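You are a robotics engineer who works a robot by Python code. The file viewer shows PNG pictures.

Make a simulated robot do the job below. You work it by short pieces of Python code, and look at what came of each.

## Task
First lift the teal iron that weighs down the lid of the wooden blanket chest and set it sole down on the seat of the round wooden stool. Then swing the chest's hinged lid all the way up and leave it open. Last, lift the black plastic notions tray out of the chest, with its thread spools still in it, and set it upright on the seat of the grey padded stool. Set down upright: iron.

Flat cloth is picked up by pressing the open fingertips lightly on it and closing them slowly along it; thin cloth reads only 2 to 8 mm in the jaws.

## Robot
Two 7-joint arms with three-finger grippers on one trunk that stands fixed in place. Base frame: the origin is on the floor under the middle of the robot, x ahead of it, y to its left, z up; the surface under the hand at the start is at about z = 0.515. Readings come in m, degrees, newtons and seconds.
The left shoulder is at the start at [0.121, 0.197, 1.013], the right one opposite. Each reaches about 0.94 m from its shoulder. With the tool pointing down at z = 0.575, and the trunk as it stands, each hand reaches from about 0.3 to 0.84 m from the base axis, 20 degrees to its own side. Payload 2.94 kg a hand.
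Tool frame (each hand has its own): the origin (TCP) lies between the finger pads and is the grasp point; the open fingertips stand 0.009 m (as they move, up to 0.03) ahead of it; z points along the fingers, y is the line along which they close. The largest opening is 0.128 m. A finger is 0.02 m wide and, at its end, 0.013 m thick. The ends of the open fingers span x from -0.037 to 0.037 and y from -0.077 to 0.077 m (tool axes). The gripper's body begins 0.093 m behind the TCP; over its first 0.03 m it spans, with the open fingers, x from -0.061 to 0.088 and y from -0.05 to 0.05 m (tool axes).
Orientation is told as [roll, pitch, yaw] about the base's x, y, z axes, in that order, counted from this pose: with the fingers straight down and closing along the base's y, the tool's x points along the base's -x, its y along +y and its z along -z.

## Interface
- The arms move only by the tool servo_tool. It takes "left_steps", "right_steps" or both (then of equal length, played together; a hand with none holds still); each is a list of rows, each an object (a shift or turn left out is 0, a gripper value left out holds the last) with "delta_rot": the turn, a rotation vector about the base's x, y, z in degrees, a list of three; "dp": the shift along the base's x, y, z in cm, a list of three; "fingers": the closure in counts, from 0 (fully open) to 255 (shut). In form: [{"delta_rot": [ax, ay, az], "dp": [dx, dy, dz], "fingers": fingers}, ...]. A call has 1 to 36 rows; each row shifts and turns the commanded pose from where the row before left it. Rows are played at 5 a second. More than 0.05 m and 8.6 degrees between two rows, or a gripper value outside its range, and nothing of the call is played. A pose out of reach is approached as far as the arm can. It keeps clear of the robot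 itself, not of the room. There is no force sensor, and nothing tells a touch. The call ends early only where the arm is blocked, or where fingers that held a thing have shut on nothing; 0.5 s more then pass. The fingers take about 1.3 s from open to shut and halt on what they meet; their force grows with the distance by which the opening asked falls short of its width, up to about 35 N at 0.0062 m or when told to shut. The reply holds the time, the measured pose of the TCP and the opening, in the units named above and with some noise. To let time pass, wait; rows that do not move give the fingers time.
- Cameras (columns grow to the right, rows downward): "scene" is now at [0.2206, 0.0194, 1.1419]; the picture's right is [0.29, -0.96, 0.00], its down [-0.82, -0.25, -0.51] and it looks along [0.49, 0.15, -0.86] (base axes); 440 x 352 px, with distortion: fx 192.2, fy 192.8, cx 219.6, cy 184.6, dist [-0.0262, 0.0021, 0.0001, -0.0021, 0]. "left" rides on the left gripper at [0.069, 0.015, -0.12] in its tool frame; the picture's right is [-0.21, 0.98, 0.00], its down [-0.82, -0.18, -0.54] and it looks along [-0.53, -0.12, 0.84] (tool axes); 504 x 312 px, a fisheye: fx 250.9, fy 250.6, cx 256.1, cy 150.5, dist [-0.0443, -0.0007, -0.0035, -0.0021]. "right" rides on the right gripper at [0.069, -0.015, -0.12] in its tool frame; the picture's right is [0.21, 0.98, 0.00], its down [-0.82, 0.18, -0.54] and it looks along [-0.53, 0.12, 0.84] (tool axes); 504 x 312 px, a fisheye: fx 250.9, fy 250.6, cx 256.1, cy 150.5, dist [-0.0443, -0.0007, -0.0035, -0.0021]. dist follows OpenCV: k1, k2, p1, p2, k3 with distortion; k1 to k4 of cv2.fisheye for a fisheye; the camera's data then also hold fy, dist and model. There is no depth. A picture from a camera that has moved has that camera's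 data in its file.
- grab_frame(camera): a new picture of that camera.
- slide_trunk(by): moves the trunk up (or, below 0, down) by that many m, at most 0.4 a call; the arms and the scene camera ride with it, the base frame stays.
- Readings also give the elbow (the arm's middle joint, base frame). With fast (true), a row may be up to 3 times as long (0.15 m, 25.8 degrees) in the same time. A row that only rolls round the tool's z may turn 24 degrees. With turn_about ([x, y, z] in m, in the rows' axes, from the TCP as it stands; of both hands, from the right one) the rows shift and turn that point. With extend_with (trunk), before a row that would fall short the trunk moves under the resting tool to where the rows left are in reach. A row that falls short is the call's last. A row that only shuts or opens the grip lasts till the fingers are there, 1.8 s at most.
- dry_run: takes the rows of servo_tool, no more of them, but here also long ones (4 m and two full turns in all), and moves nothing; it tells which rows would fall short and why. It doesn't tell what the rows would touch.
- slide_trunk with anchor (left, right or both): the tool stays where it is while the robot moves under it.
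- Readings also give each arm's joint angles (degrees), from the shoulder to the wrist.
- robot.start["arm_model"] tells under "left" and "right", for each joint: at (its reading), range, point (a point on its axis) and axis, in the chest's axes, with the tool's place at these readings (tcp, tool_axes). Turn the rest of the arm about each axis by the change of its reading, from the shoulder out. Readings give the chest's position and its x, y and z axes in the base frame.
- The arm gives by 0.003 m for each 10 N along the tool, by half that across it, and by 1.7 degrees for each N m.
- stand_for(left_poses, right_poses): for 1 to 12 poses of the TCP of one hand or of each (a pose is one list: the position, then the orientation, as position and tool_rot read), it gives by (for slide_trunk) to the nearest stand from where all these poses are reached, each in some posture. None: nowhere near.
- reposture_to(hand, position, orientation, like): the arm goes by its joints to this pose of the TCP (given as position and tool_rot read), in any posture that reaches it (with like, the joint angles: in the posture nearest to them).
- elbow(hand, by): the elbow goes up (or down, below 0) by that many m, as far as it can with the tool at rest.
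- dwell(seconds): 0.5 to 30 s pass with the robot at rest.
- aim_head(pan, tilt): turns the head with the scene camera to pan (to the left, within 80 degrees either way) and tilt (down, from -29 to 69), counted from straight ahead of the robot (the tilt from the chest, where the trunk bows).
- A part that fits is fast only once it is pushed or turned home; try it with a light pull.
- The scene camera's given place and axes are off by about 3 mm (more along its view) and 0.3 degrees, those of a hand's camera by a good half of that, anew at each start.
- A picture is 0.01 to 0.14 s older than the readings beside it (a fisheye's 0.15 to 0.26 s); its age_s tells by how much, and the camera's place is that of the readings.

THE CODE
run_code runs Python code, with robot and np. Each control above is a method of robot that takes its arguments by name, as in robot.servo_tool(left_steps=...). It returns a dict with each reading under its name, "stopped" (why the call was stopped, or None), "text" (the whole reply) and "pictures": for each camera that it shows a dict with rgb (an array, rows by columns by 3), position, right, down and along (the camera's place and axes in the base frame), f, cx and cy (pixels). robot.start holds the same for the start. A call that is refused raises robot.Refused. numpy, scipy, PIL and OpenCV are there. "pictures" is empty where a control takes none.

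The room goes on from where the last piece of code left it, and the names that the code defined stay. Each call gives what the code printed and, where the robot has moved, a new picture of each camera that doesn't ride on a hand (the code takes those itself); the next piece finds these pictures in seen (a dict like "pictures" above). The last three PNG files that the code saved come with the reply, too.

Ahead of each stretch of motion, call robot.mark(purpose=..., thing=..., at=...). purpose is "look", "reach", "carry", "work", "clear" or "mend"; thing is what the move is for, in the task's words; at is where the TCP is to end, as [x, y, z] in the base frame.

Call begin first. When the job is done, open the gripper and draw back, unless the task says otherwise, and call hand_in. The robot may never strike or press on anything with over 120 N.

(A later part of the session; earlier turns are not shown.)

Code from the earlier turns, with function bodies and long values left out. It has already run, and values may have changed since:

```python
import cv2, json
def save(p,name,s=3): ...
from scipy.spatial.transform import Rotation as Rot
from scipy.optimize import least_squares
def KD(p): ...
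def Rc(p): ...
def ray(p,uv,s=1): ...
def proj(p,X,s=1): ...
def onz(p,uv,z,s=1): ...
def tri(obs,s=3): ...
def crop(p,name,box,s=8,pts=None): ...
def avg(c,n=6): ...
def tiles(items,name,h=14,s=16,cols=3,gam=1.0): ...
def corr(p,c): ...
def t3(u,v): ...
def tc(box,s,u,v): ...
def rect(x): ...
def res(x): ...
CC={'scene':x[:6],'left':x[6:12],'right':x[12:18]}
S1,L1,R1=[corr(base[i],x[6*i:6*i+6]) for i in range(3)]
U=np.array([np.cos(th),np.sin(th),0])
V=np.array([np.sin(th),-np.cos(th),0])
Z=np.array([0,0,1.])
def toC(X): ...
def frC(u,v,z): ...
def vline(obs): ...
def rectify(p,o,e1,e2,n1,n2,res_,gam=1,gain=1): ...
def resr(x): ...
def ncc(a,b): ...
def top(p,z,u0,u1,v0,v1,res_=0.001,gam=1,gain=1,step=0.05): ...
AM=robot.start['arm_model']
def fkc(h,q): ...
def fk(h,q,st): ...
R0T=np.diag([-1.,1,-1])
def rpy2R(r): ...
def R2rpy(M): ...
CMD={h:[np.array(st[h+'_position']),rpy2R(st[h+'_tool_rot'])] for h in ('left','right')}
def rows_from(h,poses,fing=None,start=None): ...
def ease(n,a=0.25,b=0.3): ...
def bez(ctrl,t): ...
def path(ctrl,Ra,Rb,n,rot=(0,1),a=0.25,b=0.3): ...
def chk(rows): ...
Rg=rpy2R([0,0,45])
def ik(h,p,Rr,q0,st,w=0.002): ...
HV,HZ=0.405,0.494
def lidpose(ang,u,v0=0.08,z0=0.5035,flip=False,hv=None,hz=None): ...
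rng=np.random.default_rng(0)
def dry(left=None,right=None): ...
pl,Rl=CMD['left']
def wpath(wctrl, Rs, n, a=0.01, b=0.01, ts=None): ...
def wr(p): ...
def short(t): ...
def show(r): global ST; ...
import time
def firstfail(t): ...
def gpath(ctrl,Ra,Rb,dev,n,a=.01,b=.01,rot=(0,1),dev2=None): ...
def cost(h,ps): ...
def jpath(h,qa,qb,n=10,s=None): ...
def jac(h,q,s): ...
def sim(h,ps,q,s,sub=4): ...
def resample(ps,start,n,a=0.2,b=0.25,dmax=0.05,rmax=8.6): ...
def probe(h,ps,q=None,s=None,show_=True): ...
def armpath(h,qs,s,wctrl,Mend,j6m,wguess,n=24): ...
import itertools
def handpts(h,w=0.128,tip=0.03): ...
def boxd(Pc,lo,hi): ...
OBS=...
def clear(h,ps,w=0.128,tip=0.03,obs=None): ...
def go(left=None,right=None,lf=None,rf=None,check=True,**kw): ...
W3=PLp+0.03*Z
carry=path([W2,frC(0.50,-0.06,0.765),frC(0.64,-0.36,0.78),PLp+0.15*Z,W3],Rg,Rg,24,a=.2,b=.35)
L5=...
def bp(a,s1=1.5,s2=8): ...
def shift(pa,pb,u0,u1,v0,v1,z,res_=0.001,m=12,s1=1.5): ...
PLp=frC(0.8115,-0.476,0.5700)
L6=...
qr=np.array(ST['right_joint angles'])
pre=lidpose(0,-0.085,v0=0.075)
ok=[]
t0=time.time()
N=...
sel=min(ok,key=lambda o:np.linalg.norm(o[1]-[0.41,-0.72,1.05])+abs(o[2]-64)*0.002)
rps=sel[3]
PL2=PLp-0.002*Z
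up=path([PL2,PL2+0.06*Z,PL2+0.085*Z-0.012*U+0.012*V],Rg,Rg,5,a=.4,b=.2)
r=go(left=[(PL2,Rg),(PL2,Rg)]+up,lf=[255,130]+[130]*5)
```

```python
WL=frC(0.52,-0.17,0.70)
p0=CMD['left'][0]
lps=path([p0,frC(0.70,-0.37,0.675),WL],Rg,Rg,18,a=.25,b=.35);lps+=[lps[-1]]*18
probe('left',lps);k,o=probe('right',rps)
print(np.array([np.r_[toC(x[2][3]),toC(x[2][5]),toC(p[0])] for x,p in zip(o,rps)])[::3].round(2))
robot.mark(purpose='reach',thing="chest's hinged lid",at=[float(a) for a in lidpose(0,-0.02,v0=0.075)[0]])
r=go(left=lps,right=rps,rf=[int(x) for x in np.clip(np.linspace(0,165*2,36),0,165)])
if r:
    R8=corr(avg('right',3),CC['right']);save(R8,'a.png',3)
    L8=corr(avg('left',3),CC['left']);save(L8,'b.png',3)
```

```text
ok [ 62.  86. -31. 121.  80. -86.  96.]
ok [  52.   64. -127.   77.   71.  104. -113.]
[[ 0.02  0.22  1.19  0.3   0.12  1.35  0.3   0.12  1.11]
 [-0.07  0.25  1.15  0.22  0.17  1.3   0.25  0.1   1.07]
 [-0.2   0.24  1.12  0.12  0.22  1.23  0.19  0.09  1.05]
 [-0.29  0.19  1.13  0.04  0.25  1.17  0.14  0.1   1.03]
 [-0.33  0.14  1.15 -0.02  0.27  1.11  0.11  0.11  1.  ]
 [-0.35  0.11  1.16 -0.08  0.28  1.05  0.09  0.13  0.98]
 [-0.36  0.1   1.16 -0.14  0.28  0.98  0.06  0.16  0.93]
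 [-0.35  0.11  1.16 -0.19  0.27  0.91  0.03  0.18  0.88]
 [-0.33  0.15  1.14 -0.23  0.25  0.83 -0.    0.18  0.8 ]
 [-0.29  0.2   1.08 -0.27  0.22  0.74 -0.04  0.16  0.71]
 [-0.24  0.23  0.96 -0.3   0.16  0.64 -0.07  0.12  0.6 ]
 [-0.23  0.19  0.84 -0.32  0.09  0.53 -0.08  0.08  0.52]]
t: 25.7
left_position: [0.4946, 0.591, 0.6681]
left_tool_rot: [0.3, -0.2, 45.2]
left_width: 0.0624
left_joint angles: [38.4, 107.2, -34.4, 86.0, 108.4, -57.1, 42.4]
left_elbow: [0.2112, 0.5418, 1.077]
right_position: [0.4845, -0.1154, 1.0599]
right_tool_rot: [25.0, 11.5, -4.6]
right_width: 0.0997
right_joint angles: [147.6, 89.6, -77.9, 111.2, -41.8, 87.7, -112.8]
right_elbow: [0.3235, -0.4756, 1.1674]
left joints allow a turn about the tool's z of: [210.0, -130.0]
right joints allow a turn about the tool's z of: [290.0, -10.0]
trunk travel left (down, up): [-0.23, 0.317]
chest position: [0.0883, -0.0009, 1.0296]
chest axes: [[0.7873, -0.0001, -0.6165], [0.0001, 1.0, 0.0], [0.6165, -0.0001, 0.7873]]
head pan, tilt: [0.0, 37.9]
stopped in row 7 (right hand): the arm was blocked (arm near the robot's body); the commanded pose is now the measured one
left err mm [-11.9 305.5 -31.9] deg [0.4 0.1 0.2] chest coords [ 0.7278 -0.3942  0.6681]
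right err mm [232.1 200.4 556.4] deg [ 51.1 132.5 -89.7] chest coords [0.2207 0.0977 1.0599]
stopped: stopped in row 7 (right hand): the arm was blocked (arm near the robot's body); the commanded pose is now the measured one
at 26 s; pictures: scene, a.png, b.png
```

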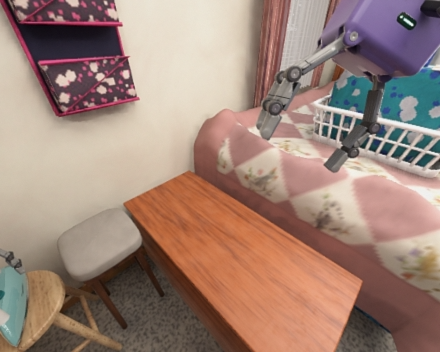

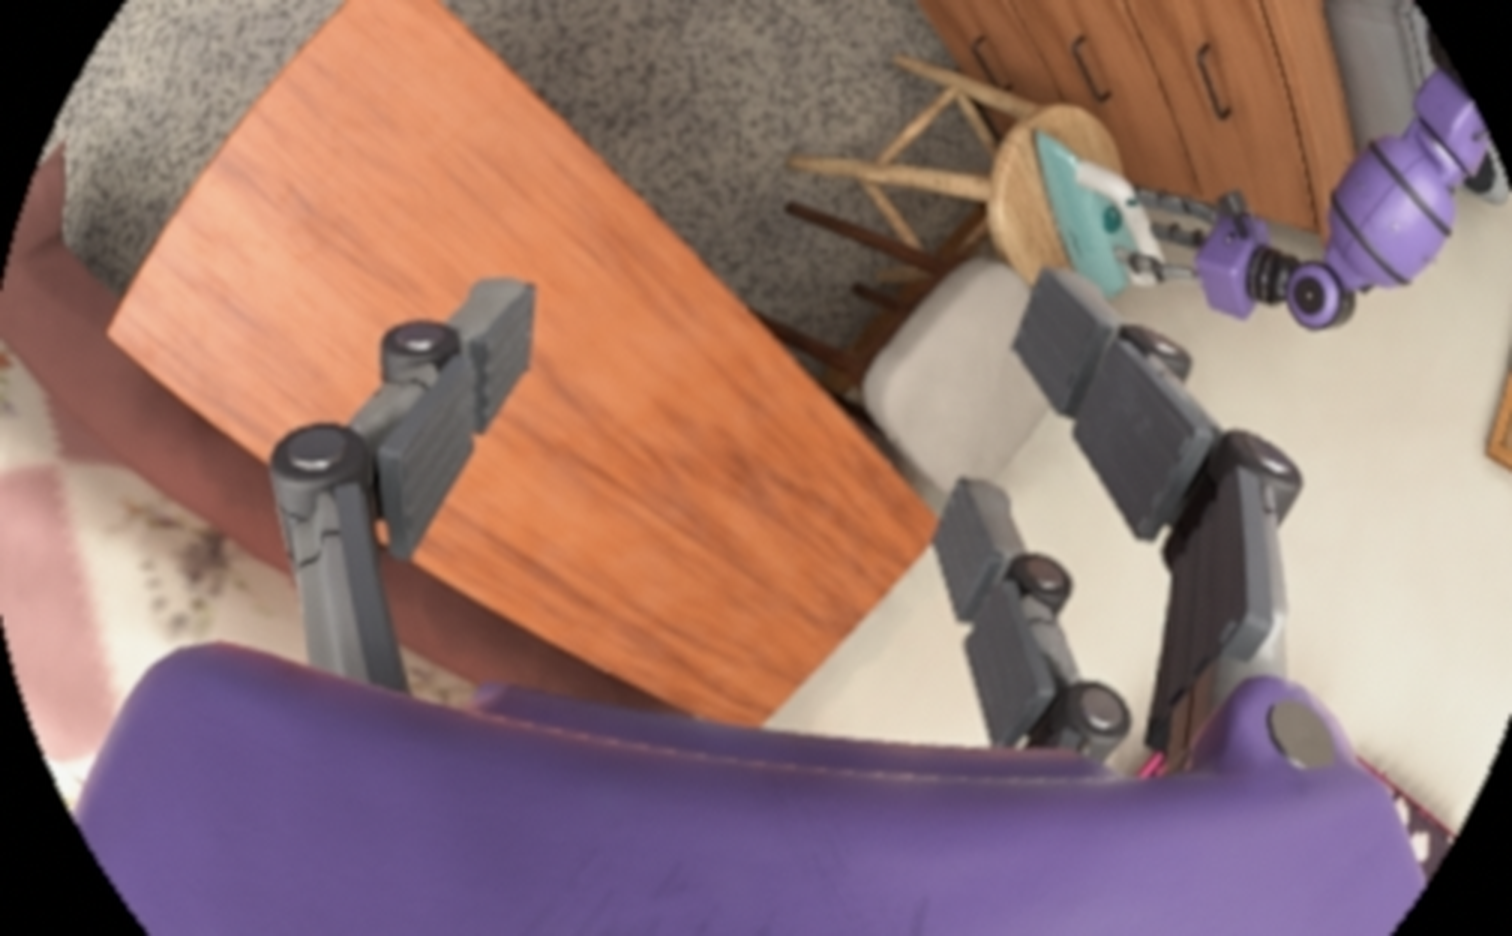

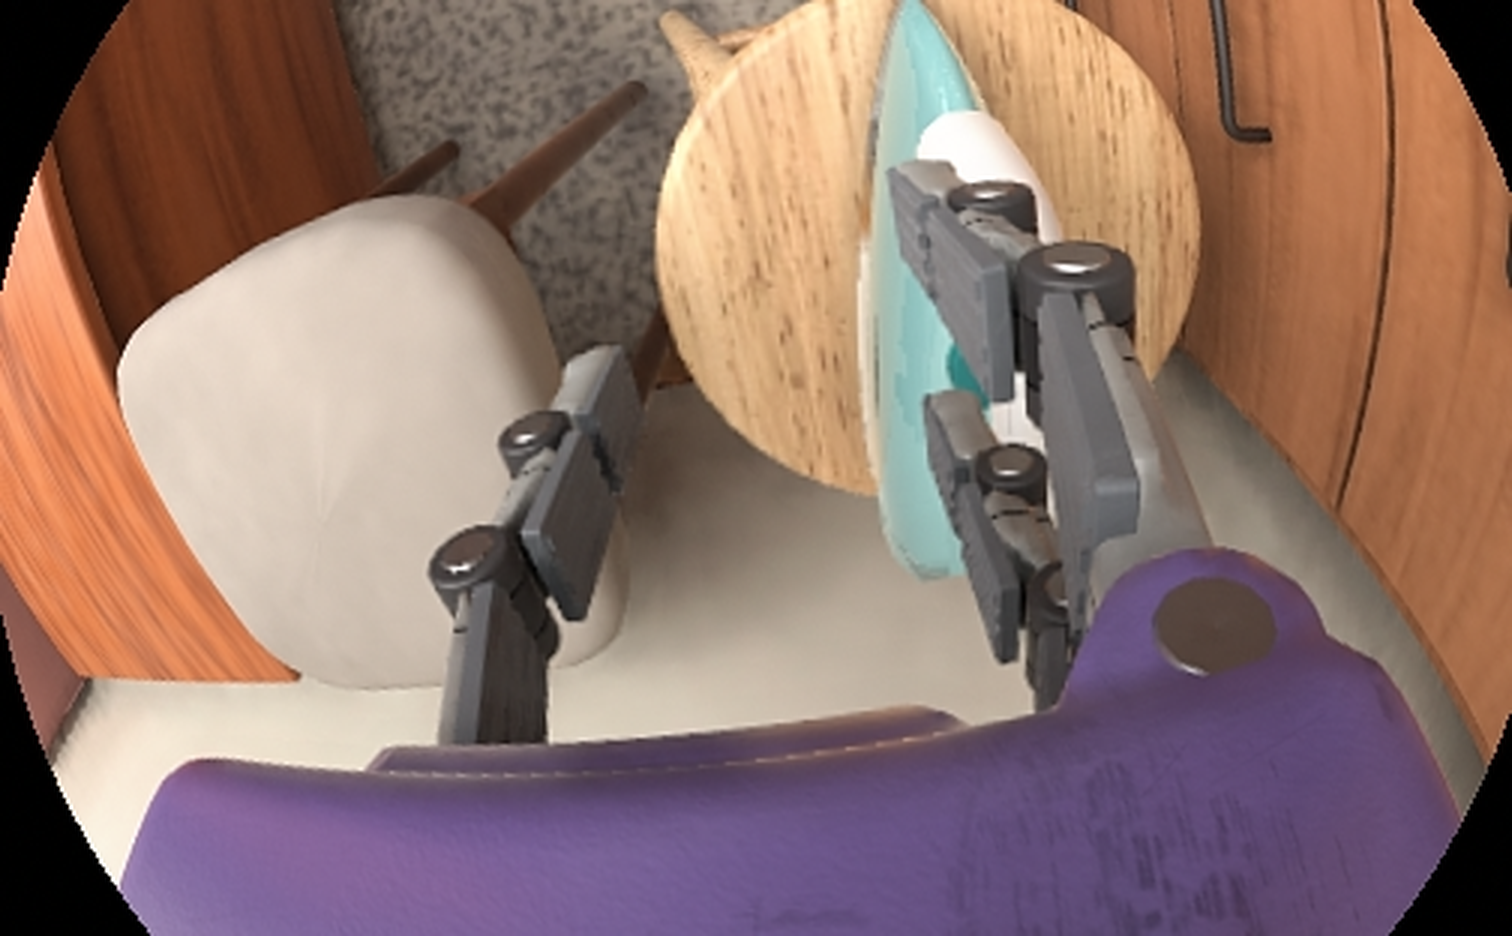

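```python
qa=np.array([46.6,89.8,-35.2,53.7,104.1,-65.2,19.8])
print(sim('left',path([W3,PLp],Rg,Rg,6),qa,ST)[-1][0].round(1),[49.8,84.6,-36.1,47.5,101.2,-65.3,17.1])
print(sim('left',up,[49.8,84.6,-36.1,47.5,101.2,-65.3,17.1],ST)[-1][0].round(1),[43.6,97.6,-34.5,61.8,108.9,-65.8,23.4])
print(sim('left',lps[:7],[43.6,97.6,-34.5,61.8,108.9,-65.8,23.4],ST)[-1][0].round(1),ST['left_joint angles'],toC(lps[6][0]))
print(sim('left',carry,[93.6,43.7,-43.7,85.1,64.2,-102.6,97.1],ST)[-1][0].round(1),qa)
for x_,p in zip(sim('right',rps[:8],qr,ST),rps): print(x_[0].round(1),p[0])
print(ST['right_joint angles'],ST['right_position'])
def Rtool(beta,yaw=0):
    # fingers point along +V, pitched down by beta; two fingers underneath; yaw turns it within the lid's plane
    return Rot.from_rotvec(U*np.radians(beta-90)).as_matrix()@Rg0@Rot.from_rotvec([0,np.radians(yaw),0]).as_matrix()
Rg0=np.array([-U,-V,-Z]).T
def lidpt(ang,u,v0,z0):
    H=frC(u,HV,HZ);return H+Rot.from_rotvec(U*np.radians(ang)).apply(frC(u,v0,z0)-H)
for ug in (0.40,0.48):
  for bend in (35,50):
    preL=(frC(ug,-0.075,0.51),Rtool(5))
    ps=path([CMD['left'][0],frC(0.56,-0.25,0.66),preL[0]],CMD['left'][1],preL[1],16)
    ps+=[(lidpt(0,ug,-0.018,0.505),Rtool(5))]+[(lidpt(a,ug,0.005,0.504),Rtool(5+(bend-5)*a/60)) for a in range(5,66,5)]
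    print(ug,bend,end=' ');k,o=probe('left',ps)
    for i in (5,10,16,20,24,26,28,29): print('  ',i+1,o[i][0].round(0),toC(o[i][2][3]).round(2),toC(o[i][2][5]).round(2))
```

```text
[ 50.   84.6 -36.4  47.  101.7 -65.1  16.4] [49.8, 84.6, -36.1, 47.5, 101.2, -65.3, 17.1]
[ 42.9  96.9 -32.9  61.4 108.1 -66.2  23.2] [43.6, 97.6, -34.5, 61.8, 108.9, -65.8, 23.4]
[ 39.6 108.8 -33.7  94.9 104.9 -56.5  51.6] [38.4, 107.2, -34.4, 86.0, 108.4, -57.1, 42.4] [ 0.6917 -0.3558  0.6738]
[ 39.2  80.8  -8.3  52.1  84.7 -75.5  19.5] [ 46.6  89.8 -35.2  53.7 104.1 -65.2  19.8]
[ 147.3   62.7  -64.8   91.8  -63.7  114.2 -109.6] [ 0.556  -0.0705  1.1083]
[ 145.    65.9  -63.2   95.1  -61.3  111.1 -109.1] [ 0.5466 -0.0757  1.0995]
[ 141.2   71.4  -60.8  100.1  -57.2  106.  -108.5] [ 0.5297 -0.0851  1.0863]
[ 136.7   77.9  -58.5  105.2  -52.2  100.1 -107.9] [ 0.5092 -0.0971  1.0733]
[ 132.3   84.5  -56.9  109.6  -47.1   94.3 -107.6] [ 0.4895 -0.1096  1.0625]
[ 128.1   91.2  -56.1  113.3  -41.9   88.9 -107.7] [ 0.4718 -0.1222  1.0534]
[ 124.3   97.6  -56.2  116.2  -36.7   84.  -108.3] [ 0.4571 -0.1344  1.0456]
[ 121.   103.6  -57.3  118.5  -31.6   79.7 -109.1] [ 0.4456 -0.1459  1.0388]
[147.6, 89.6, -77.9, 111.2, -41.8, 87.7, -112.8] [0.4845, -0.1154, 1.0599]
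0.4 35 ok [ 88.  39. -32. 106.  46. -71. 109.]
   6 [ 39. 115. -51. 110. 151. -16.  13.] [ 0.48 -0.56  1.12] [ 0.6  -0.4   0.85]
   11 [ 18.  73. -29. 110.  32.  12. 104.] [ 0.42 -0.62  0.88] [ 0.47 -0.36  0.66]
   17 [ 33.  46. -39.  87.  23.  28.  98.] [ 0.36 -0.52  0.73] [ 0.4  -0.26  0.53]
   21 [ 33.  51. -27. 116.  29. -11.  99.] [ 0.39 -0.53  0.75] [ 0.4 -0.2  0.7]
   25 [ 53.  50. -24. 126.  35. -46. 107.] [ 0.45 -0.43  0.77] [ 0.4  -0.11  0.86]
   27 [ 68.  47. -27. 122.  40. -59. 110.] [ 0.47 -0.35  0.79] [ 0.4  -0.05  0.93]
   29 [ 82.  42. -30. 112.  44. -68. 110.] [ 0.48 -0.27  0.83] [0.4  0.02 0.98]
   30 [ 88.  39. -32. 106.  46. -71. 109.] [ 0.48 -0.23  0.85] [0.4  0.06 1.01]
0.4 50 ok [ 99.  37. -36.  96.  55. -85. 109.]
   6 [ 39. 115. -51. 110. 151. -16.  13.] [ 0.48 -0.56  1.12] [ 0.6  -0.4   0.85]
   11 [ 18.  73. -29. 110.  32.  12. 104.] [ 0.42 -0.62  0.88] [ 0.47 -0.36  0.66]
   17 [ 33.  46. -39.  87.  23.  28.  98.] [ 0.36 -0.52  0.73] [ 0.4  -0.26  0.53]
   21 [ 35.  51. -27. 119.  30. -19. 100.] [ 0.4  -0.53  0.76] [ 0.4  -0.19  0.72]
   25 [ 61.  51. -27. 126.  40. -59. 110.] [ 0.47 -0.4   0.79] [ 0.4  -0.09  0.9 ]
   27 [ 77.  47. -30. 119.  48. -73. 111.] [ 0.49 -0.31  0.83] [ 0.4  -0.02  0.97]
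   29 [ 92.  41. -34. 105.  53. -82. 110.] [ 0.49 -0.22  0.87] [0.4  0.06 1.03]
   30 [ 99.  37. -36.  96.  55. -85. 109.] [ 0.48 -0.18  0.9 ] [0.4  0.1  1.05]
0.48 35 ok [ 158.   51. -140.   97.  162.    5.   57.]
   6 [ 39. 114. -51. 107. 154. -19.  10.] [ 0.48 -0.56  1.12] [ 0.62 -0.4   0.85]
   11 [ 137.  145. -147.  133.  164.  -20.  -23.] [ 0.32 -0.7   1.05] [ 0.46 -0.47  0.85]
   17 [ 137.  147. -147.  142.  164.  -32.  -29.] [ 0.31 -0.7   1.05] [ 0.44 -0.45  0.86]
   21 [ 137.  147. -147.  144.  164.   -6.  -23.] [ 0.31 -0.7   1.05] [ 0.4  -0.43  0.88]
   25 [ 118.   79. -109.  117.  149.   21.   31.] [ 0.55 -0.38  1.05] [ 0.48 -0.11  0.86]
   27 [ 143.   69. -128.  113.  160.   18.   37.] [ 0.54 -0.31  1.14] [ 0.48 -0.05  0.93]
   29 [ 156.   56. -139.  103.  158.   11.   55.] [ 0.49 -0.24  1.2 ] [0.48 0.02 0.98]
   30 [ 158.   51. -140.   97.  162.    5.   57.] [ 0.47 -0.21  1.21] [0.48 0.06 1.01]
0.48 50 ok [ 120.   64. -147.    4.   52.   79. -172.]
   6 [ 39. 114. -51. 107. 154. -19.  10.] [ 0.48 -0.56  1.12] [ 0.62 -0.4   0.85]
   11 [ 137.  145. -147.  133.  164.  -20.  -23.] [ 0.32 -0.7   1.05] [ 0.46 -0.47  0.85]
   17 [ 137.  147. -147.  142.  164.  -32.  -29.] [ 0.31 -0.7   1.05] [ 0.44 -0.45  0.86]
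   21 [ 120.   64. -147.    4.   52.   79. -172.] [ 0.54 -0.3   1.11] [ 0.7  -0.12  0.87]
   25 [ 120.   64. -147.    4.   52.   79. -172.] [ 0.55 -0.3   1.02] [ 0.88 -0.25  1.05]
   27 [ 120.   64. -147.    4.   52.   79. -172.] [ 0.55 -0.3   1.02] [ 0.88 -0.25  1.05]
   29 [ 120.   64. -147.    4.   52.   79. -172.] [ 0.55 -0.3   1.02] [ 0.88 -0.25  1.05]
   30 [ 120.   64. -147.    4.   52.   79. -172.] [ 0.55 -0.3   1.02] [ 0.88 -0.25  1.05]
at 26 s; pictures: scene
```

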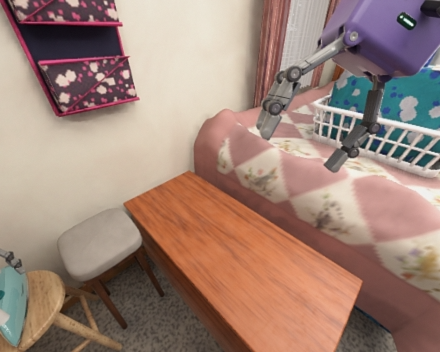

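```python
def tool_ray(p,uv,tp,M,s=3):
    o,d=ray(p,uv,s);return M.T@(o-tp),M.T@d
tp,M_=np.array(ST['left_position']),rpy2R(ST['left_tool_rot'])
for nm,uv,x_,y_ in [('near finger outer',(888,168),0.037,0.0312),('far finger near corner',(923,396),-0.017,0.0312),('single near',(621,346),0.01,-0.0312),('single far',(644,411),-0.01,-0.0312)]:
    o,d=tool_ray(L8,uv,tp,M_);print(nm,(o+d*(x_-o[0])/d[0]).round(4),(o+d*(y_-o[1])/d[1]).round(4))
for nm,uv,x_,y_ in [('open near',(1075,168),0.037,0.064),('open far',(1084,414),-0.017,0.064),('single near',(467,419),0.01,-0.064),('single far',(499,491),-0.01,-0.064)]:
    o,d=tool_ray(L1,uv,pl,R0T);print(nm,(o+d*(x_-o[0])/d[0]).round(4),(o+d*(y_-o[1])/d[1]).round(4))
def Rr_tool(beta,yaw,flip):
    M=Rtool(beta,yaw)
    return M@np.diag([-1.,-1,1]) if flip else M
print(Rtool(90,-30)[:,2]@U)
qr=np.array(ST['right_joint angles'])
def ikj1(h,p,M,q,j1,s):
    lo,hi=np.array(AM[h]['range']).T
    def f(x):
        pp,RR,_,_=jac(h,np.r_[j1,x],s);return np.r_[(pp-p)*10,Rot.from_matrix(RR@M.T).as_rotvec()*2]
    so=least_squares(f,np.clip(q[1:],lo[1:]+.1,hi[1:]-.1),bounds=(lo[1:],hi[1:]),x_scale=30);return np.r_[j1,so.x],np.linalg.norm(so.fun)
for flip in (False,True):
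  for ur in (0.16,0.24):
    for yaw in (0,-25):
      for j1 in (145,160):
        ps=[(lidpt(a,ur,0.0,0.504),Rr_tool(b,yaw,flip)) for a,b in zip(np.linspace(58,104,8),np.linspace(70,92,8))]
        q,e=ikj1('right',*ps[0],np.array([j1,100,-90,120,-80,80,20 if flip else -160.]),j1,ST)
        o=sim('right',ps,q,ST,2)
        print(flip,ur,yaw,round(e,3),q.round(0),o[3][0].round(0),o[-1][0].round(0),'minj1',min(x[0][0] for x in o).round(0),round(max(x[1] for x in o),3))
```

```text
near finger outer [0.037  0.0318 0.0253] [0.0382 0.0312 0.0197]
far finger near corner [-0.017   0.0323  0.0289] [-0.0116  0.0312  0.0195]
single near [ 0.01   -0.0307  0.0277] [ 0.0093 -0.0312  0.0294]
single far [-0.01   -0.0324  0.034 ] [-0.0081 -0.0312  0.0303]
open near [0.037  0.0636 0.0032] [0.0367 0.064  0.0042]
open far [-0.017   0.065   0.0078] [-0.0153  0.064   0.0052]
single near [ 0.01   -0.0619  0.0066] [ 0.0084 -0.064   0.01  ]
single far [-0.01   -0.0635  0.0086] [-0.0105 -0.064   0.0094]
0.49999999999999994
False 0.16 0 0.0 [ 145.   89. -104.  136.  -97.   85. -149.] [ 155.  113. -120.  117.  -75.   69. -171.] [ -66.  147.  147.   78. -145.  115. -172.] minj1 -66.0 0.551
False 0.16 0 0.0 [ 160.   87. -122.  136.  -96.   79. -148.] [ 150.  108. -112.  117.  -78.   74. -172.] [ -66.  133.  117.  102.  -84.   97. -172.] minj1 -66.0 0.258
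False 0.16 -25 0.114 [ 145.  108. -109.  144. -111.   61. -157.] [ 170.  102. -135.  128.  -97.   53. -167.] [-66.  67. 147. 124. -11.  66. -97.] minj1 -66.0 0.428
False 0.16 -25 0.098 [ 160.  108. -125.  144. -113.   61. -157.] [ 170.  102. -135.  128.  -97.   53. -167.] [-66.  67. 147. 124. -11.  66. -97.] minj1 -66.0 0.428
False 0.24 0 0.0 [ 145.   76. -104.  124.  -95.   83. -147.] [ 122.   77.  -65.  108.  -97.  105. -169.] [ 135.   57. -114.   23.  -55.   92.  127.] minj1 122.0 0.608
False 0.24 0 0.0 [ 160.   72. -123.  124.  -91.   73. -147.] [  62.   78.    6.  103. -104.  115. -170.] [ 170.  147. -147.  144.  164.  115.  105.] minj1 62.0 0.456
False 0.24 -25 0.0 [ 145.   92. -109.  138. -116.   61. -145.] [ 170.   91. -136.  118.  -89.   47. -171.] [ -66.  128.  109.  106.  -87.   64. -172.] minj1 -66.0 0.396
False 0.24 -25 0.0 [ 160.   90. -127.  138. -117.   56. -142.] [ 170.   92. -136.  118.  -89.   47. -171.] [ -66.  140.   44.   92. -164.    8.  -99.] minj1 -66.0 0.895
True 0.16 0 0.0 [ 145.   89. -104.  136.  -97.   85.   31.] [ 146.   94. -103.  109.  -84.   85.   -2.] [ 135.   75. -102.   47.  -68.   90.  -46.] minj1 135.0 0.0
True 0.16 0 0.0 [ 160.   87. -122.  136.  -96.   79.   32.] [ 161.   92. -121.  109.  -82.   80.   -2.] [ 141.   74. -118.   47.  -58.   86.  -48.] minj1 141.0 0.0
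True 0.16 -25 0.114 [ 145.  108. -109.  144. -111.   61.   23.] [ 170.  110. -129.  117.  -85.   60.  -10.] [ 149.   87. -128.   61.  -39.   66.  -57.] minj1 149.0 0.011
True 0.16 -25 0.098 [ 160.  108. -125.  144. -113.   61.   23.] [ 170.  110. -129.  117.  -85.   60.  -10.] [ 149.   87. -128.   61.  -39.   66.  -57.] minj1 149.0 0.012
True 0.24 0 0.0 [ 145.   76. -104.  124.  -95.   83.   33.] [ 145.   82. -102.   99.  -83.   84.    0.] [132.  57. -99.  23. -68.  95. -52.] minj1 132.0 0.001
True 0.24 0 0.0 [ 160.   72. -123.  124.  -91.   73.   33.] [ 158.   79. -121.   98.  -77.   76.   -1.] [ 135.   57. -114.   23.  -55.   92.  -53.] minj1 135.0 0.001
True 0.24 -25 0.0 [ 145.   92. -109.  138. -116.   61.   35.] [ 147.   97. -108.  111.  -85.   57.   -3.] [ 134.   79. -104.   52.  -49.   70.  -49.] minj1 134.0 0.0
True 0.24 -25 0.0 [ 160.   90. -127.  138. -117.   56.   38.] [ 163.   95. -126.  111.  -82.   52.   -4.] [ 140.   77. -117.   52.  -40.   67.  -52.] minj1 140.0 0.0
at 26 s; pictures: none, as the robot has not moved
```

```python
UL=0.44;WF=0.040;TIP=0.030
ql=np.array(ST['left_joint angles'])
def hookpose(ang,d,beta,zl=0.495,u=None):
    M=Rtool(beta);return lidpt(ang,UL if u is None else u,d,zl)-M@np.array([0,WF/2,TIP]),M
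preL=hookpose(0,-0.04,4,0.487)
OBS['iron']=([0.64,-0.54,0.45],[0.94,-0.415,0.595]);OBS['round']=([0.64,-0.62,0],[0.94,-0.33,0.45])
for j1 in (25,33):
    qg,e=ikj1('left',*preL,np.array([33,46,-39,87,23,28,98.]),j1,ST);print(qg.round(0),e)
    ps=jpath('left',ql,qg,30,ST);ps[-1]=preL
    aps=resample(ps,CMD['left'],18,.2,.3)
    print(np.round(cost('left',aps)),np.round(chk(rows_from('left',aps)),1),clear('left',aps,0.06))
    lift=[hookpose(0,0.01,4,0.487)]+[hookpose(a,0.028,4+a*0.5) for a in range(5,61,5)]
    k,o=probe('left',aps+lift)
    for i in (2,5,8,11,14,17,18,20,22,24,26,28,29,30): print('  ',i+1,o[i][0].round(0),toC(o[i][2][3]).round(2),toC((aps+lift)[i][0]).round(2),R2rpy((aps+lift)[i][1]).round())
```

```text
[ 25.  43. -23.  85.  -5.  34. 122.] 5.581600158042988e-10
[ 59. 102.] [4.5 8. ] {'chest': (0.041, 18), 'bed': (0.506, 18), 'wall': (0.195, 5), 'dresser': (0.245, 6), 'grey': (-0.069, 9), 'org': (0.095, 1), 'basket': (0.898, 18), 'iron': (-0.002, 3), 'round': (0.027, 6)}
ok [ 80.  44. -25. 110.  49. -67. 104.]
   3 [ 39. 101. -35.  86.  97. -47.  51.] [ 0.5  -0.57  1.04] [ 0.75 -0.37  0.62] [-4. -8. 47.]
   6 [ 37.  87. -37.  86.  68. -22.  74.] [ 0.49 -0.57  0.95] [ 0.75 -0.29  0.53] [-23. -19.  54.]
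   9 [ 30.  69. -27.  85.  46.  -4.  85.] [ 0.44 -0.58  0.85] [ 0.69 -0.19  0.49] [-48. -18.  59.]
   12 [ 32.  61. -35.  85.  44.  18.  86.] [ 0.42 -0.56  0.8 ] [ 0.58 -0.12  0.49] [-69. -10.  57.]
   15 [ 34.  57. -45.  86.  38.  34.  91.] [ 0.41 -0.54  0.78] [ 0.48 -0.08  0.5 ] [-82.  -2.  49.]
   18 [ 35.  56. -48.  86.  36.  39.  93.] [ 0.41 -0.54  0.77] [ 0.44 -0.07  0.51] [-86.   0.  45.]
   19 [ 40.  52. -49.  83.  36.  34.  93.] [ 0.41 -0.5   0.75] [ 0.44 -0.02  0.51] [-86.   0.  45.]
   21 [ 38.  57. -39. 101.  43.  14.  88.] [ 0.42 -0.53  0.78] [0.44 0.01 0.58] [-81.   0.  45.]
   23 [ 35.  56. -27. 113.  47.  -6.  86.] [ 0.42 -0.53  0.78] [0.44 0.03 0.65] [-76.  -0.  45.]
   25 [ 40.  52. -18. 120.  45. -27.  91.] [ 0.42 -0.5   0.76] [0.44 0.06 0.71] [-71.   0.  45.]
   27 [ 51.  50. -18. 122.  45. -44.  98.] [ 0.45 -0.44  0.77] [0.44 0.1  0.77] [-66.   0.  45.]
   29 [ 66.  48. -21. 119.  46. -57. 102.] [ 0.48 -0.37  0.79] [0.44 0.15 0.82] [-61.   0.  45.]
   30 [ 73.  46. -23. 115.  47. -63. 103.] [ 0.48 -0.33  0.81] [0.44 0.17 0.84] [-58.   0.  45.]
   31 [ 80.  44. -25. 110.  49. -67. 104.] [ 0.49 -0.29  0.83] [0.44 0.2  0.85] [-56.   0.  45.]
[ 33.  54. -43.  85.  29.  37.  98.] 3.997827063266578e-15
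[58. 97.] [4.3 7.3] {'chest': (0.041, 18), 'bed': (0.506, 18), 'wall': (0.199, 3), 'dresser': (0.238, 5), 'grey': (-0.065, 8), 'org': (0.095, 1), 'basket': (0.898, 18), 'iron': (-0.003, 3), 'round': (0.017, 6)}
ok [ 77.  36. -17. 110.  45. -73.  97.]
   3 [ 38. 101. -36.  86. 100. -47.  48.] [ 0.5  -0.57  1.04] [ 0.74 -0.38  0.62] [-4. -7. 47.]
   6 [ 37.  87. -38.  86.  79. -22.  63.] [ 0.49 -0.57  0.95] [ 0.73 -0.3   0.52] [-23. -16.  51.]
   9 [ 35.  75. -40.  86.  69.   0.  67.] [ 0.47 -0.57  0.87] [ 0.66 -0.2   0.48] [-45. -16.  54.]
   12 [ 41.  69. -55.  86.  63.  25.  75.] [ 0.46 -0.54  0.84] [ 0.56 -0.12  0.48] [-66.  -9.  53.]
   15 [ 43.  63. -61.  86.  54.  40.  82.] [ 0.45 -0.52  0.8 ] [ 0.47 -0.08  0.5 ] [-81.  -2.  48.]
   18 [ 44.  60. -62.  86.  51.  45.  84.] [ 0.44 -0.51  0.79] [ 0.44 -0.07  0.51] [-86.   0.  45.]
   19 [ 48.  56. -62.  84.  52.  40.  84.] [ 0.44 -0.48  0.77] [ 0.44 -0.02  0.51] [-86.   0.  45.]
   21 [ 45.  62. -51. 102.  65.  21.  72.] [ 0.45 -0.51  0.81] [0.44 0.01 0.58] [-81.   0.  45.]
   23 [ 32.  50. -20. 113.  63. -12.  66.] [ 0.35 -0.54  0.73] [0.44 0.03 0.65] [-76.  -0.  45.]
   25 [ 37.  42. -10. 120.  52. -35.  77.] [ 0.38 -0.49  0.72] [0.44 0.06 0.71] [-71.   0.  45.]
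   27 [ 49.  40. -10. 122.  46. -52.  87.] [ 0.41 -0.43  0.73] [0.44 0.1  0.77] [-66.   0.  45.]
   29 [ 63.  39. -13. 119.  45. -65.  94.] [ 0.44 -0.35  0.75] [0.44 0.15 0.82] [-61.   0.  45.]
   30 [ 70.  38. -15. 115.  45. -70.  96.] [ 0.45 -0.31  0.77] [0.44 0.17 0.84] [-58.   0.  45.]
   31 [ 77.  36. -17. 110.  45. -73.  97.] [ 0.46 -0.27  0.79] [0.44 0.2  0.85] [-56.   0.  45.]
at 26 s; pictures: scene
```

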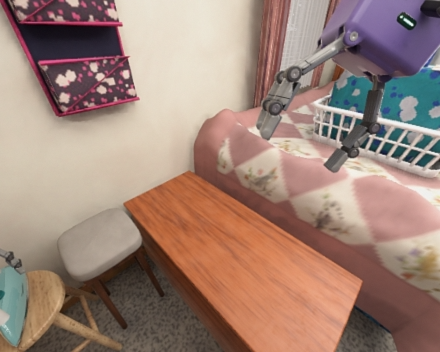

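```python
resL=[]
for r0,c1,dz in itertools.product((0.1,0.25,0.4),([0.54,-0.32,0.62],[0.52,-0.34,0.58],[0.56,-0.36,0.6]),(-15,0,15,30)):
    raw=gpath([CMD['left'][0],frC(*c1),frC(0.47,-0.2,0.50),preL[0]],CMD['left'][1],preL[1],[0,0,dz],40,rot=(r0,1))
    aps=resample(raw,CMD['left'],19,.2,.25)
    o=sim('left',aps+lift,ql,ST,2);Q=np.array([ql]+[x[0] for x in o]);dq=np.abs(np.diff(Q,axis=0))
    c=clear('left',aps,0.06)
    resL.append((dq[:19].sum(),dq.max(),r0,c1,dz,aps,Q[19],Q[-1],min(c['grey'][0],c['iron'][0],c['round'][0]),Q[:,1].max(),chk(rows_from('left',aps))))
for x in sorted(resL,key=lambda x:x[0])[:14]: print(round(x[0]),round(x[1]),x[2:5],x[6].round(0),x[7].round(0),x[8],round(x[9]),np.round(x[10],1),short(dry(left=x[5]+lift)))
```

```text
413 13 (0.4, [0.56, -0.36, 0.6], 0) [ 38.  58. -53.  86.  42.  40.  90.] [ 79.  41. -22. 110.  47. -69. 101.] 0.01 110 [4.8 8.1] every row is in reach
417 12 (0.4, [0.52, -0.34, 0.58], 0) [ 37.  57. -51.  86.  39.  40.  91.] [ 80.  43. -24. 110.  48. -67. 103.] 0.01 110 [4.8 8.1] every row is in reach
418 12 (0.4, [0.54, -0.32, 0.62], 0) [ 37.  57. -51.  86.  40.  40.  91.] [ 79.  42. -23. 110.  48. -68. 102.] 0.024 110 [4.8 8.1] every row is in reach
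420 25 (0.1, [0.56, -0.36, 0.6], -15) [ 23.  37. -16.  85. 160. -35. -47.] [ 161.   54. -142.  110.  162.   18.   55.] 0.009 114 [3.4 6.9] every row is in reach
429 25 (0.1, [0.54, -0.32, 0.62], -15) [ 24.  39. -18.  85. 164. -35. -50.] [ 161.   54. -142.  110.  162.   18.   55.] 0.021 114 [3.4 6.9] every row is in reach
433 25 (0.1, [0.52, -0.34, 0.58], -15) [ 23.  38. -16.  85. 161. -35. -48.] [ 161.   54. -142.  110.  162.   18.   55.] 0.009 114 [3.4 6.9] every row is in reach
442 25 (0.25, [0.56, -0.36, 0.6], -15) [ 22.  32.  -9.  85. 146. -38. -38.] [ 161.   54. -142.  110.  162.   18.   55.] 0.009 110 [4.3 7.7] every row is in reach
448 26 (0.25, [0.54, -0.32, 0.62], -15) [ 22.  32.  -9.  85. 147. -38. -39.] [ 161.   54. -142.  110.  163.   17.   54.] 0.023 110 [4.3 7.7] every row is in reach
451 25 (0.25, [0.52, -0.34, 0.58], -15) [ 22.  32.  -9.  85. 147. -38. -39.] [ 161.   54. -142.  110.  162.   18.   55.] 0.009 110 [4.3 7.8] every row is in reach
489 45 (0.1, [0.54, -0.32, 0.62], 15) [-66. 147.  28. 106.  97.  78.  74.] [-24. 147.  45. 108. 164.   7.  42.] 0.02 147 [3.4 6.9] every row is in reach
498 27 (0.1, [0.56, -0.36, 0.6], 0) [ 22.  35. -13.  85. 154. -36. -43.] [ 161.   54. -142.  110.  162.   18.   55.] 0.008 114 [3.3 6.4] every row is in reach
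502 26 (0.25, [0.56, -0.36, 0.6], 0) [ 21.  23.   2.  85. 128. -45. -27.] [ 161.   54. -142.  110.  163.   17.   54.] 0.008 110 [4.1 7.2] every row is in reach
512 17 (0.4, [0.56, -0.36, 0.6], 15) [ 26.  45. -27.  85.   3.  34. 116.] [ 96.  62. -52. 111.  53. -48. 122.] 0.012 110 [5.1 8.6] every row is in reach
513 26 (0.4, [0.54, -0.32, 0.62], -15) [ 21.  27.  -3.  85. 136. -41. -32.] [ 161.   54. -142.  110.  163.   18.   54.] 0.025 110 [5.  8.6] every row is in reach
at 26 s; pictures: scene
```

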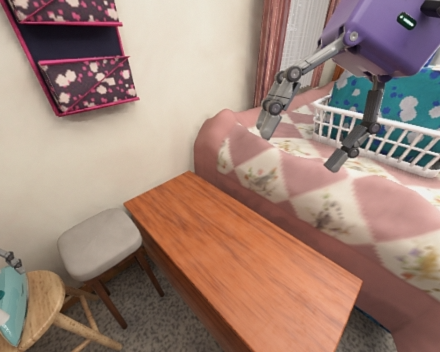

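```python
resL=[]
for r0,c1,dz in itertools.product((0.3,0.4),([0.53,-0.32,0.66],[0.52,-0.30,0.68],[0.5,-0.32,0.67]),(-5,0,4,8)):
    raw=gpath([CMD['left'][0],frC(*c1),frC(0.46,-0.2,0.50),preL[0]],CMD['left'][1],preL[1],[0,0,dz],40,rot=(r0,1))
    aps=resample(raw,CMD['left'],20,.2,.25)
    o=sim('left',aps+lift,ql,ST,2);Q=np.array([ql]+[x[0] for x in o]);dq=np.abs(np.diff(Q,axis=0))
    c=clear('left',aps,0.06)
    resL.append((dq[:20].sum(),dq.max(),r0,c1,dz,aps,Q[20],Q[-1],(c['grey'],c['iron'],c['round']),Q[:,1].max(),chk(rows_from('left',aps))))
for i,x in enumerate(resL): print(i,round(x[0]),round(x[1]),x[2:5],x[6].round(0),x[7].round(0),x[8],round(x[9]),np.round(x[10],1))
```

```text
0 525 25 (0.3, [0.53, -0.32, 0.66], -5) [ 21.  25.  -0.  85. 131. -43. -29.] [ 161.   54. -143.  110.  161.   18.   56.] ((0.06, 5), (0.034, 4), (0.127, 9)) 113 [4.4 7.2]
1 439 15 (0.3, [0.53, -0.32, 0.66], 0) [ 35.  56. -47.  86.  35.  38.  94.] [ 81.  45. -27. 110.  49. -65. 105.] ((0.06, 5), (0.034, 4), (0.127, 9)) 113 [4.3 7.1]
2 496 25 (0.3, [0.53, -0.32, 0.66], 4) [ 29.  49. -34.  85.  15.  35. 108.] [ 89.  56. -42. 111.  53. -54. 116.] ((0.06, 5), (0.034, 4), (0.127, 9)) 113 [4.4 7.2]
3 537 29 (0.3, [0.53, -0.32, 0.66], 8) [ 26.  44. -25.  85.  -2.  34. 120.] [ 99.  63. -57. 111.  53. -45. 124.] ((0.06, 5), (0.034, 4), (0.128, 9)) 113 [4.4 7.3]
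4 533 25 (0.3, [0.52, -0.3, 0.68], -5) [ 21.  24.  -0.  85. 131. -43. -29.] [ 161.   54. -142.  110.  164.   17.   53.] ((0.069, 5), (0.042, 4), (0.135, 16)) 113 [4.4 7.2]
5 457 18 (0.3, [0.52, -0.3, 0.68], 0) [ 33.  54. -44.  85.  31.  37.  97.] [ 82.  48. -30. 110.  50. -63. 108.] ((0.069, 5), (0.042, 4), (0.137, 9)) 113 [4.4 7.1]
6 516 29 (0.3, [0.52, -0.3, 0.68], 4) [ 27.  47. -30.  85.   8.  34. 112.] [ 93.  59. -47. 111.  53. -51. 119.] ((0.069, 5), (0.042, 4), (0.137, 9)) 113 [4.4 7.2]
7 563 34 (0.3, [0.52, -0.3, 0.68], 8) [ 24.  41. -21.  85. -10.  34. 126.] [105.  66. -65. 111.  53. -41. 129.] ((0.069, 5), (0.042, 4), (0.138, 9)) 113 [4.4 7.3]
8 548 27 (0.3, [0.5, -0.32, 0.67], -5) [ 21.  24.  -0.  85. 131. -43. -29.] [ 161.   54. -142.  110.  164.   17.   53.] ((0.068, 5), (0.037, 4), (0.136, 16)) 114 [4.4 7.2]
9 483 24 (0.3, [0.5, -0.32, 0.67], 0) [ 31.  52. -39.  85.  23.  36. 102.] [ 86.  53. -36. 110.  52. -58. 112.] ((0.068, 5), (0.037, 4), (0.136, 9)) 115 [4.4 7.1]
10 548 36 (0.3, [0.5, -0.32, 0.67], 4) [ 25.  43. -24.  85.  -3.  34. 121.] [100.  64. -58. 111.  53. -45. 125.] ((0.068, 5), (0.037, 4), (0.137, 9)) 115 [4.4 7.2]
11 613 39 (0.3, [0.5, -0.32, 0.67], 8) [ 23.  36. -14.  85. -23.  36. 135.] [114.  68. -78. 111.  51. -35. 137.] ((0.068, 5), (0.037, 4), (0.137, 9)) 115 [4.4 7.3]
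12 461 28 (0.4, [0.53, -0.32, 0.66], -5) [ 48.  62. -69.  86.  57.  48.  81.] [ 161.   54. -142.  110.  162.   18.   55.] ((0.059, 5), (0.033, 4), (0.129, 8)) 113 [4.6 7.7]
13 442 11 (0.4, [0.53, -0.32, 0.66], 0) [ 35.  55. -47.  85.  34.  38.  94.] [ 81.  46. -27. 110.  49. -65. 106.] ((0.059, 5), (0.033, 4), (0.13, 8)) 113 [4.6 7.7]
14 476 13 (0.4, [0.53, -0.32, 0.66], 4) [ 31.  51. -38.  85.  22.  35. 103.] [ 86.  53. -36. 110.  52. -58. 112.] ((0.059, 5), (0.033, 4), (0.13, 8)) 113 [4.6 7.7]
15 505 16 (0.4, [0.53, -0.32, 0.66], 8) [ 28.  48. -32.  85.  11.  34. 110.] [ 91.  58. -45. 111.  53. -52. 118.] ((0.059, 5), (0.033, 4), (0.131, 8)) 113 [4.7 7.8]
16 457 26 (0.4, [0.52, -0.3, 0.68], -5) [ 48.  62. -70.  86.  57.  48.  81.] [ 161.   54. -142.  110.  162.   18.   55.] ((0.069, 5), (0.042, 4), (0.138, 16)) 113 [4.6 7.7]
17 450 11 (0.4, [0.52, -0.3, 0.68], 0) [ 34.  55. -45.  85.  33.  38.  96.] [ 82.  47. -29. 110.  50. -64. 107.] ((0.069, 5), (0.042, 4), (0.14, 8)) 113 [4.6 7.7]
18 485 14 (0.4, [0.52, -0.3, 0.68], 4) [ 30.  51. -37.  85.  20.  35. 104.] [ 87.  54. -38. 110.  52. -57. 113.] ((0.069, 5), (0.042, 4), (0.141, 8)) 113 [4.6 7.7]
19 515 17 (0.4, [0.52, -0.3, 0.68], 8) [ 28.  47. -31.  85.   9.  34. 112.] [ 93.  59. -47. 111.  53. -51. 119.] ((0.069, 5), (0.042, 4), (0.141, 8)) 113 [4.7 7.8]
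20 435 29 (0.4, [0.5, -0.32, 0.67], -5) [ 43.  60. -62.  86.  51.  44.  84.] [ 76.  33. -15. 110.  44. -75.  95.] ((0.068, 5), (0.037, 4), (0.138, 17)) 114 [4.6 7.8]
21 461 11 (0.4, [0.5, -0.32, 0.67], 0) [ 33.  54. -43.  85.  29.  37.  98.] [ 83.  49. -31. 110.  50. -62. 108.] ((0.068, 5), (0.037, 4), (0.14, 9)) 114 [4.6 7.7]
22 496 15 (0.4, [0.5, -0.32, 0.67], 4) [ 29.  50. -35.  85.  16.  35. 107.] [ 89.  56. -41. 110.  52. -55. 115.] ((0.068, 5), (0.037, 4), (0.14, 9)) 114 [4.6 7.7]
23 525 18 (0.4, [0.5, -0.32, 0.67], 8) [ 27.  46. -29.  85.   6.  34. 114.] [ 94.  60. -50. 111.  53. -49. 120.] ((0.068, 5), (0.037, 4), (0.141, 9)) 114 [4.7 7.9]
at 26 s; pictures: none, as the robot has not moved
```

```python
aps=resL[17][5]
FC=int(round(255*(1-WF/0.128)));print(FC)
robot.mark(purpose='reach',thing="chest's hinged lid",at=[float(a) for a in hookpose(0,0.01,4,0.487)[0]])
r=go(left=aps,lf=[130]*8+[FC]*12)
if r:
    L9=corr(avg('left',4),CC['left'])
    edge=[frC(u,v,z) for u in np.arange(0.34,0.66,0.02) for v,z in((0,0.514),(0,0.495))]
    crop(L9,'a.png',(0,0,504,312),3,edge)
    R9=corr(avg('right',3),CC['right']);save(R9,'b.png',3)
```

```text
175
t: 30.2
left_position: [0.5226, 0.1566, 0.5084]
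left_tool_rot: [-86.0, 0.1, 45.2]
left_width: 0.0405
left_joint angles: [34.2, 54.4, -45.2, 84.9, 32.1, 37.6, 96.0]
left_elbow: [0.1621, 0.4626, 0.7657]
right_position: [0.4844, -0.1154, 1.06]
right_tool_rot: [25.0, 11.5, -4.6]
right_width: 0.0997
right_joint angles: [147.6, 89.6, -77.8, 111.2, -41.9, 87.7, -112.8]
right_elbow: [0.3235, -0.4756, 1.1674]
left joints allow a turn about the tool's z of: [330.0, -90.0]
trunk travel left (down, up): [-0.23, 0.317]
chest position: [0.0881, -0.0008, 1.0297]
chest axes: [[0.7875, 0.0, -0.6163], [0.0, 1.0, 0.0], [0.6163, 0.0, 0.7875]]
head pan, tilt: [0.0, 37.9]
left err mm [ 0.8 -0.6 -0.6] deg [-0.1  0.1  0.2] chest coords [ 0.4402 -0.0675  0.5084]
stopped: None
at 30 s; pictures: scene, a.png, b.png
```

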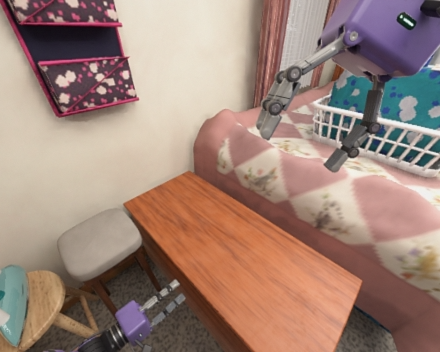

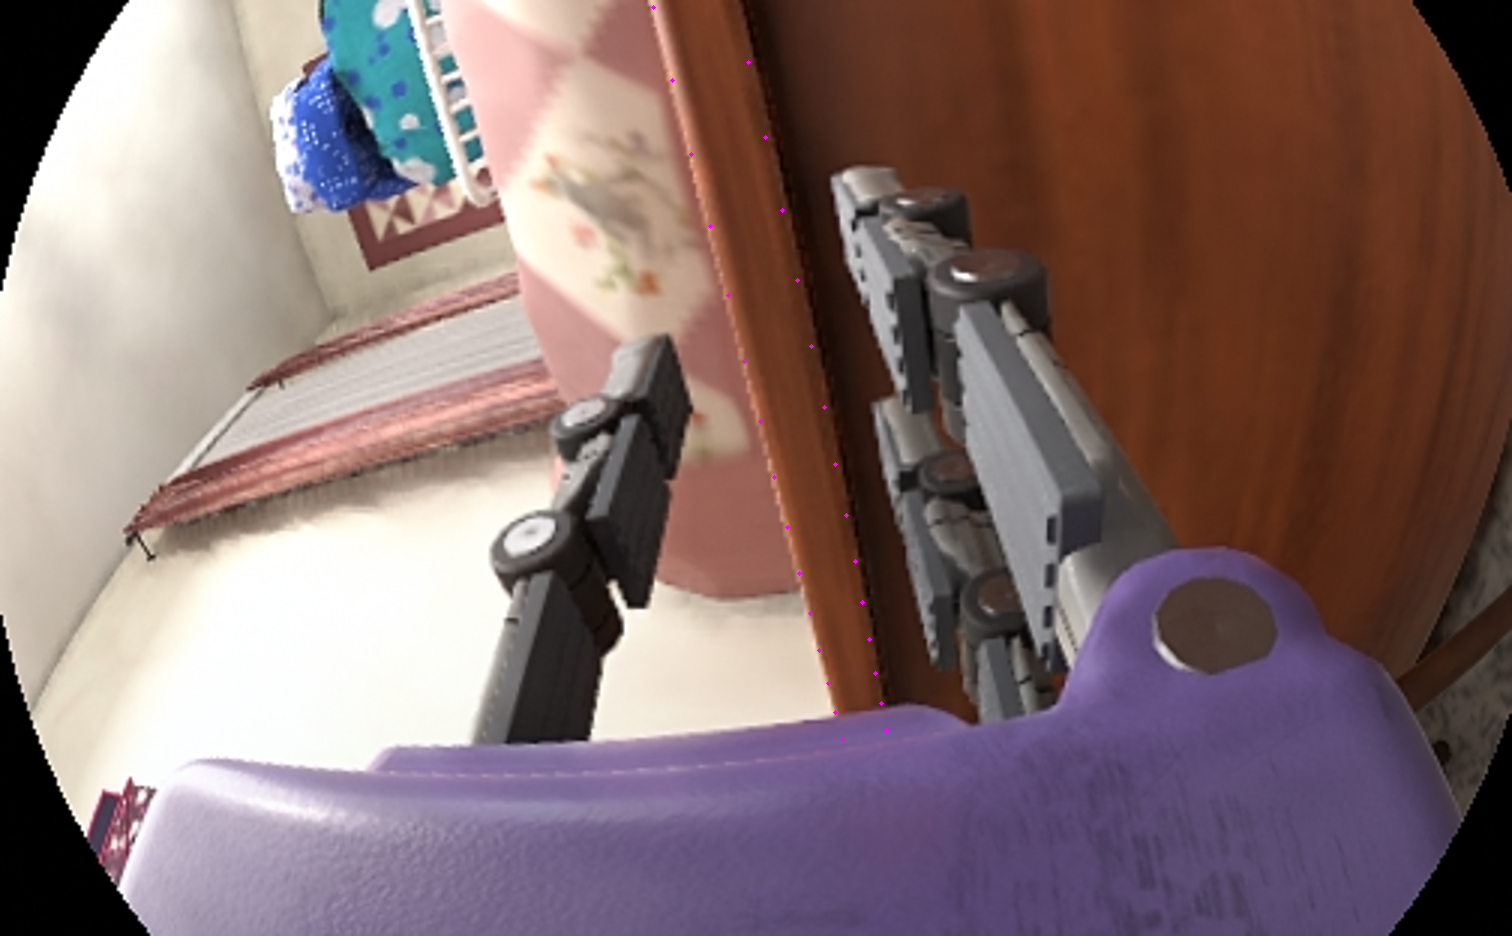

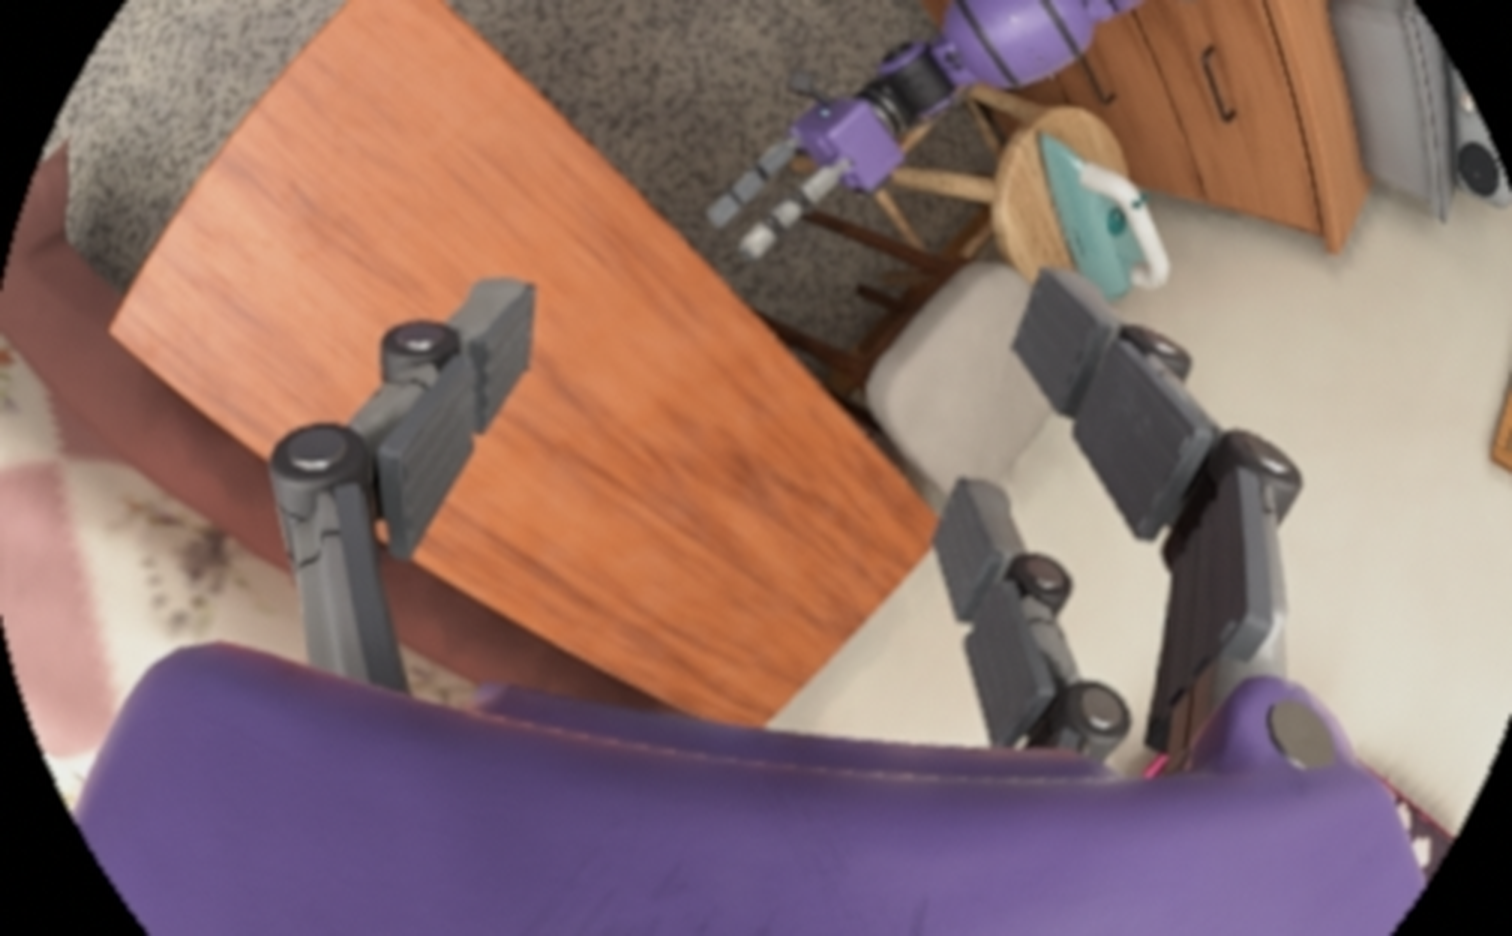

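```python
H0=hookpose(0,0.0100,4,0.4885)
r=go(left=path([preL[0],H0[0]],preL[1],H0[1],6,a=.2,b=.7))
if r:
    L10=corr(avg('left',4),CC['left']);ST10=r
    crop(L10,'a.png',(150,0,400,260),5,edge)
    R10=corr(avg('right',3),CC['right']);crop(R10,'b.png',(200,30,300,120),10)
    for v in (-0.003,-0.001,0.001,0.003,0.005):
        def sh(pa,pb,u0,u1,z0,z1,v,res_=0.0003,m=8):
            n1,n2=int((z1-z0)/res_),int((u1-u0)/res_)
            return [rectify(p,frC(u0,v,z0),Z,U,n1,n2,res_).astype(float).mean((0,2)) for p in (pa,pb)]
        out=[]
        for pr_ in sh(L9,L10,0.36,0.39,0.485,0.525,v,0.0001):
            g=np.gradient(cv2.GaussianBlur(pr_.reshape(-1,1),(0,0),3).ravel());out.append((round(0.485+np.argmax(g[:170])*1e-4,4),round(0.485+(220+np.argmax(g[220:350]))*1e-4,4)))
        print(v,out,[round(b-a,4) for a,b in out])
```

```text
t: 31.8
left_position: [0.5555, 0.1224, 0.5089]
left_tool_rot: [-85.9, 0.1, 45.1]
left_width: 0.0405
left_joint angles: [38.8, 50.8, -45.7, 83.5, 32.1, 33.4, 95.9]
left_elbow: [0.1804, 0.4422, 0.7474]
right_position: [0.4845, -0.1154, 1.0599]
right_tool_rot: [25.0, 11.5, -4.6]
right_width: 0.0997
right_joint angles: [147.6, 89.6, -77.8, 111.2, -41.9, 87.7, -112.8]
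right_elbow: [0.3235, -0.4756, 1.1674]
left joints allow a turn about the tool's z of: [330.0, -90.0]
trunk travel left (down, up): [-0.23, 0.317]
chest position: [0.0882, -0.0008, 1.0297]
chest axes: [[0.7874, 0.0, -0.6164], [0.0, 1.0, 0.0], [0.6164, 0.0, 0.7874]]
head pan, tilt: [0.0, 37.9]
left err mm [-1.7  0.5 -1.6] deg [-0.   0.1  0.1] chest coords [ 0.4392 -0.0201  0.5089]
stopped: None
-0.003 [(np.float64(0.4934), np.float64(0.5121)), (np.float64(0.4918), np.float64(0.5101))] [np.float64(0.0187), np.float64(0.0183)]
-0.001 [(np.float64(0.4933), np.float64(0.5122)), (np.float64(0.4916), np.float64(0.5102))] [np.float64(0.0189), np.float64(0.0186)]
0.001 [(np.float64(0.4932), np.float64(0.5124)), (np.float64(0.4915), np.float64(0.5103))] [np.float64(0.0192), np.float64(0.0188)]
0.003 [(np.float64(0.4931), np.float64(0.5125)), (np.float64(0.4913), np.float64(0.5104))] [np.float64(0.0194), np.float64(0.0191)]
0.005 [(np.float64(0.493), np.float64(0.5126)), (np.float64(0.4912), np.float64(0.5105))] [np.float64(0.0196), np.float64(0.0193)]
at 32 s; pictures: scene, a.png, b.png
```

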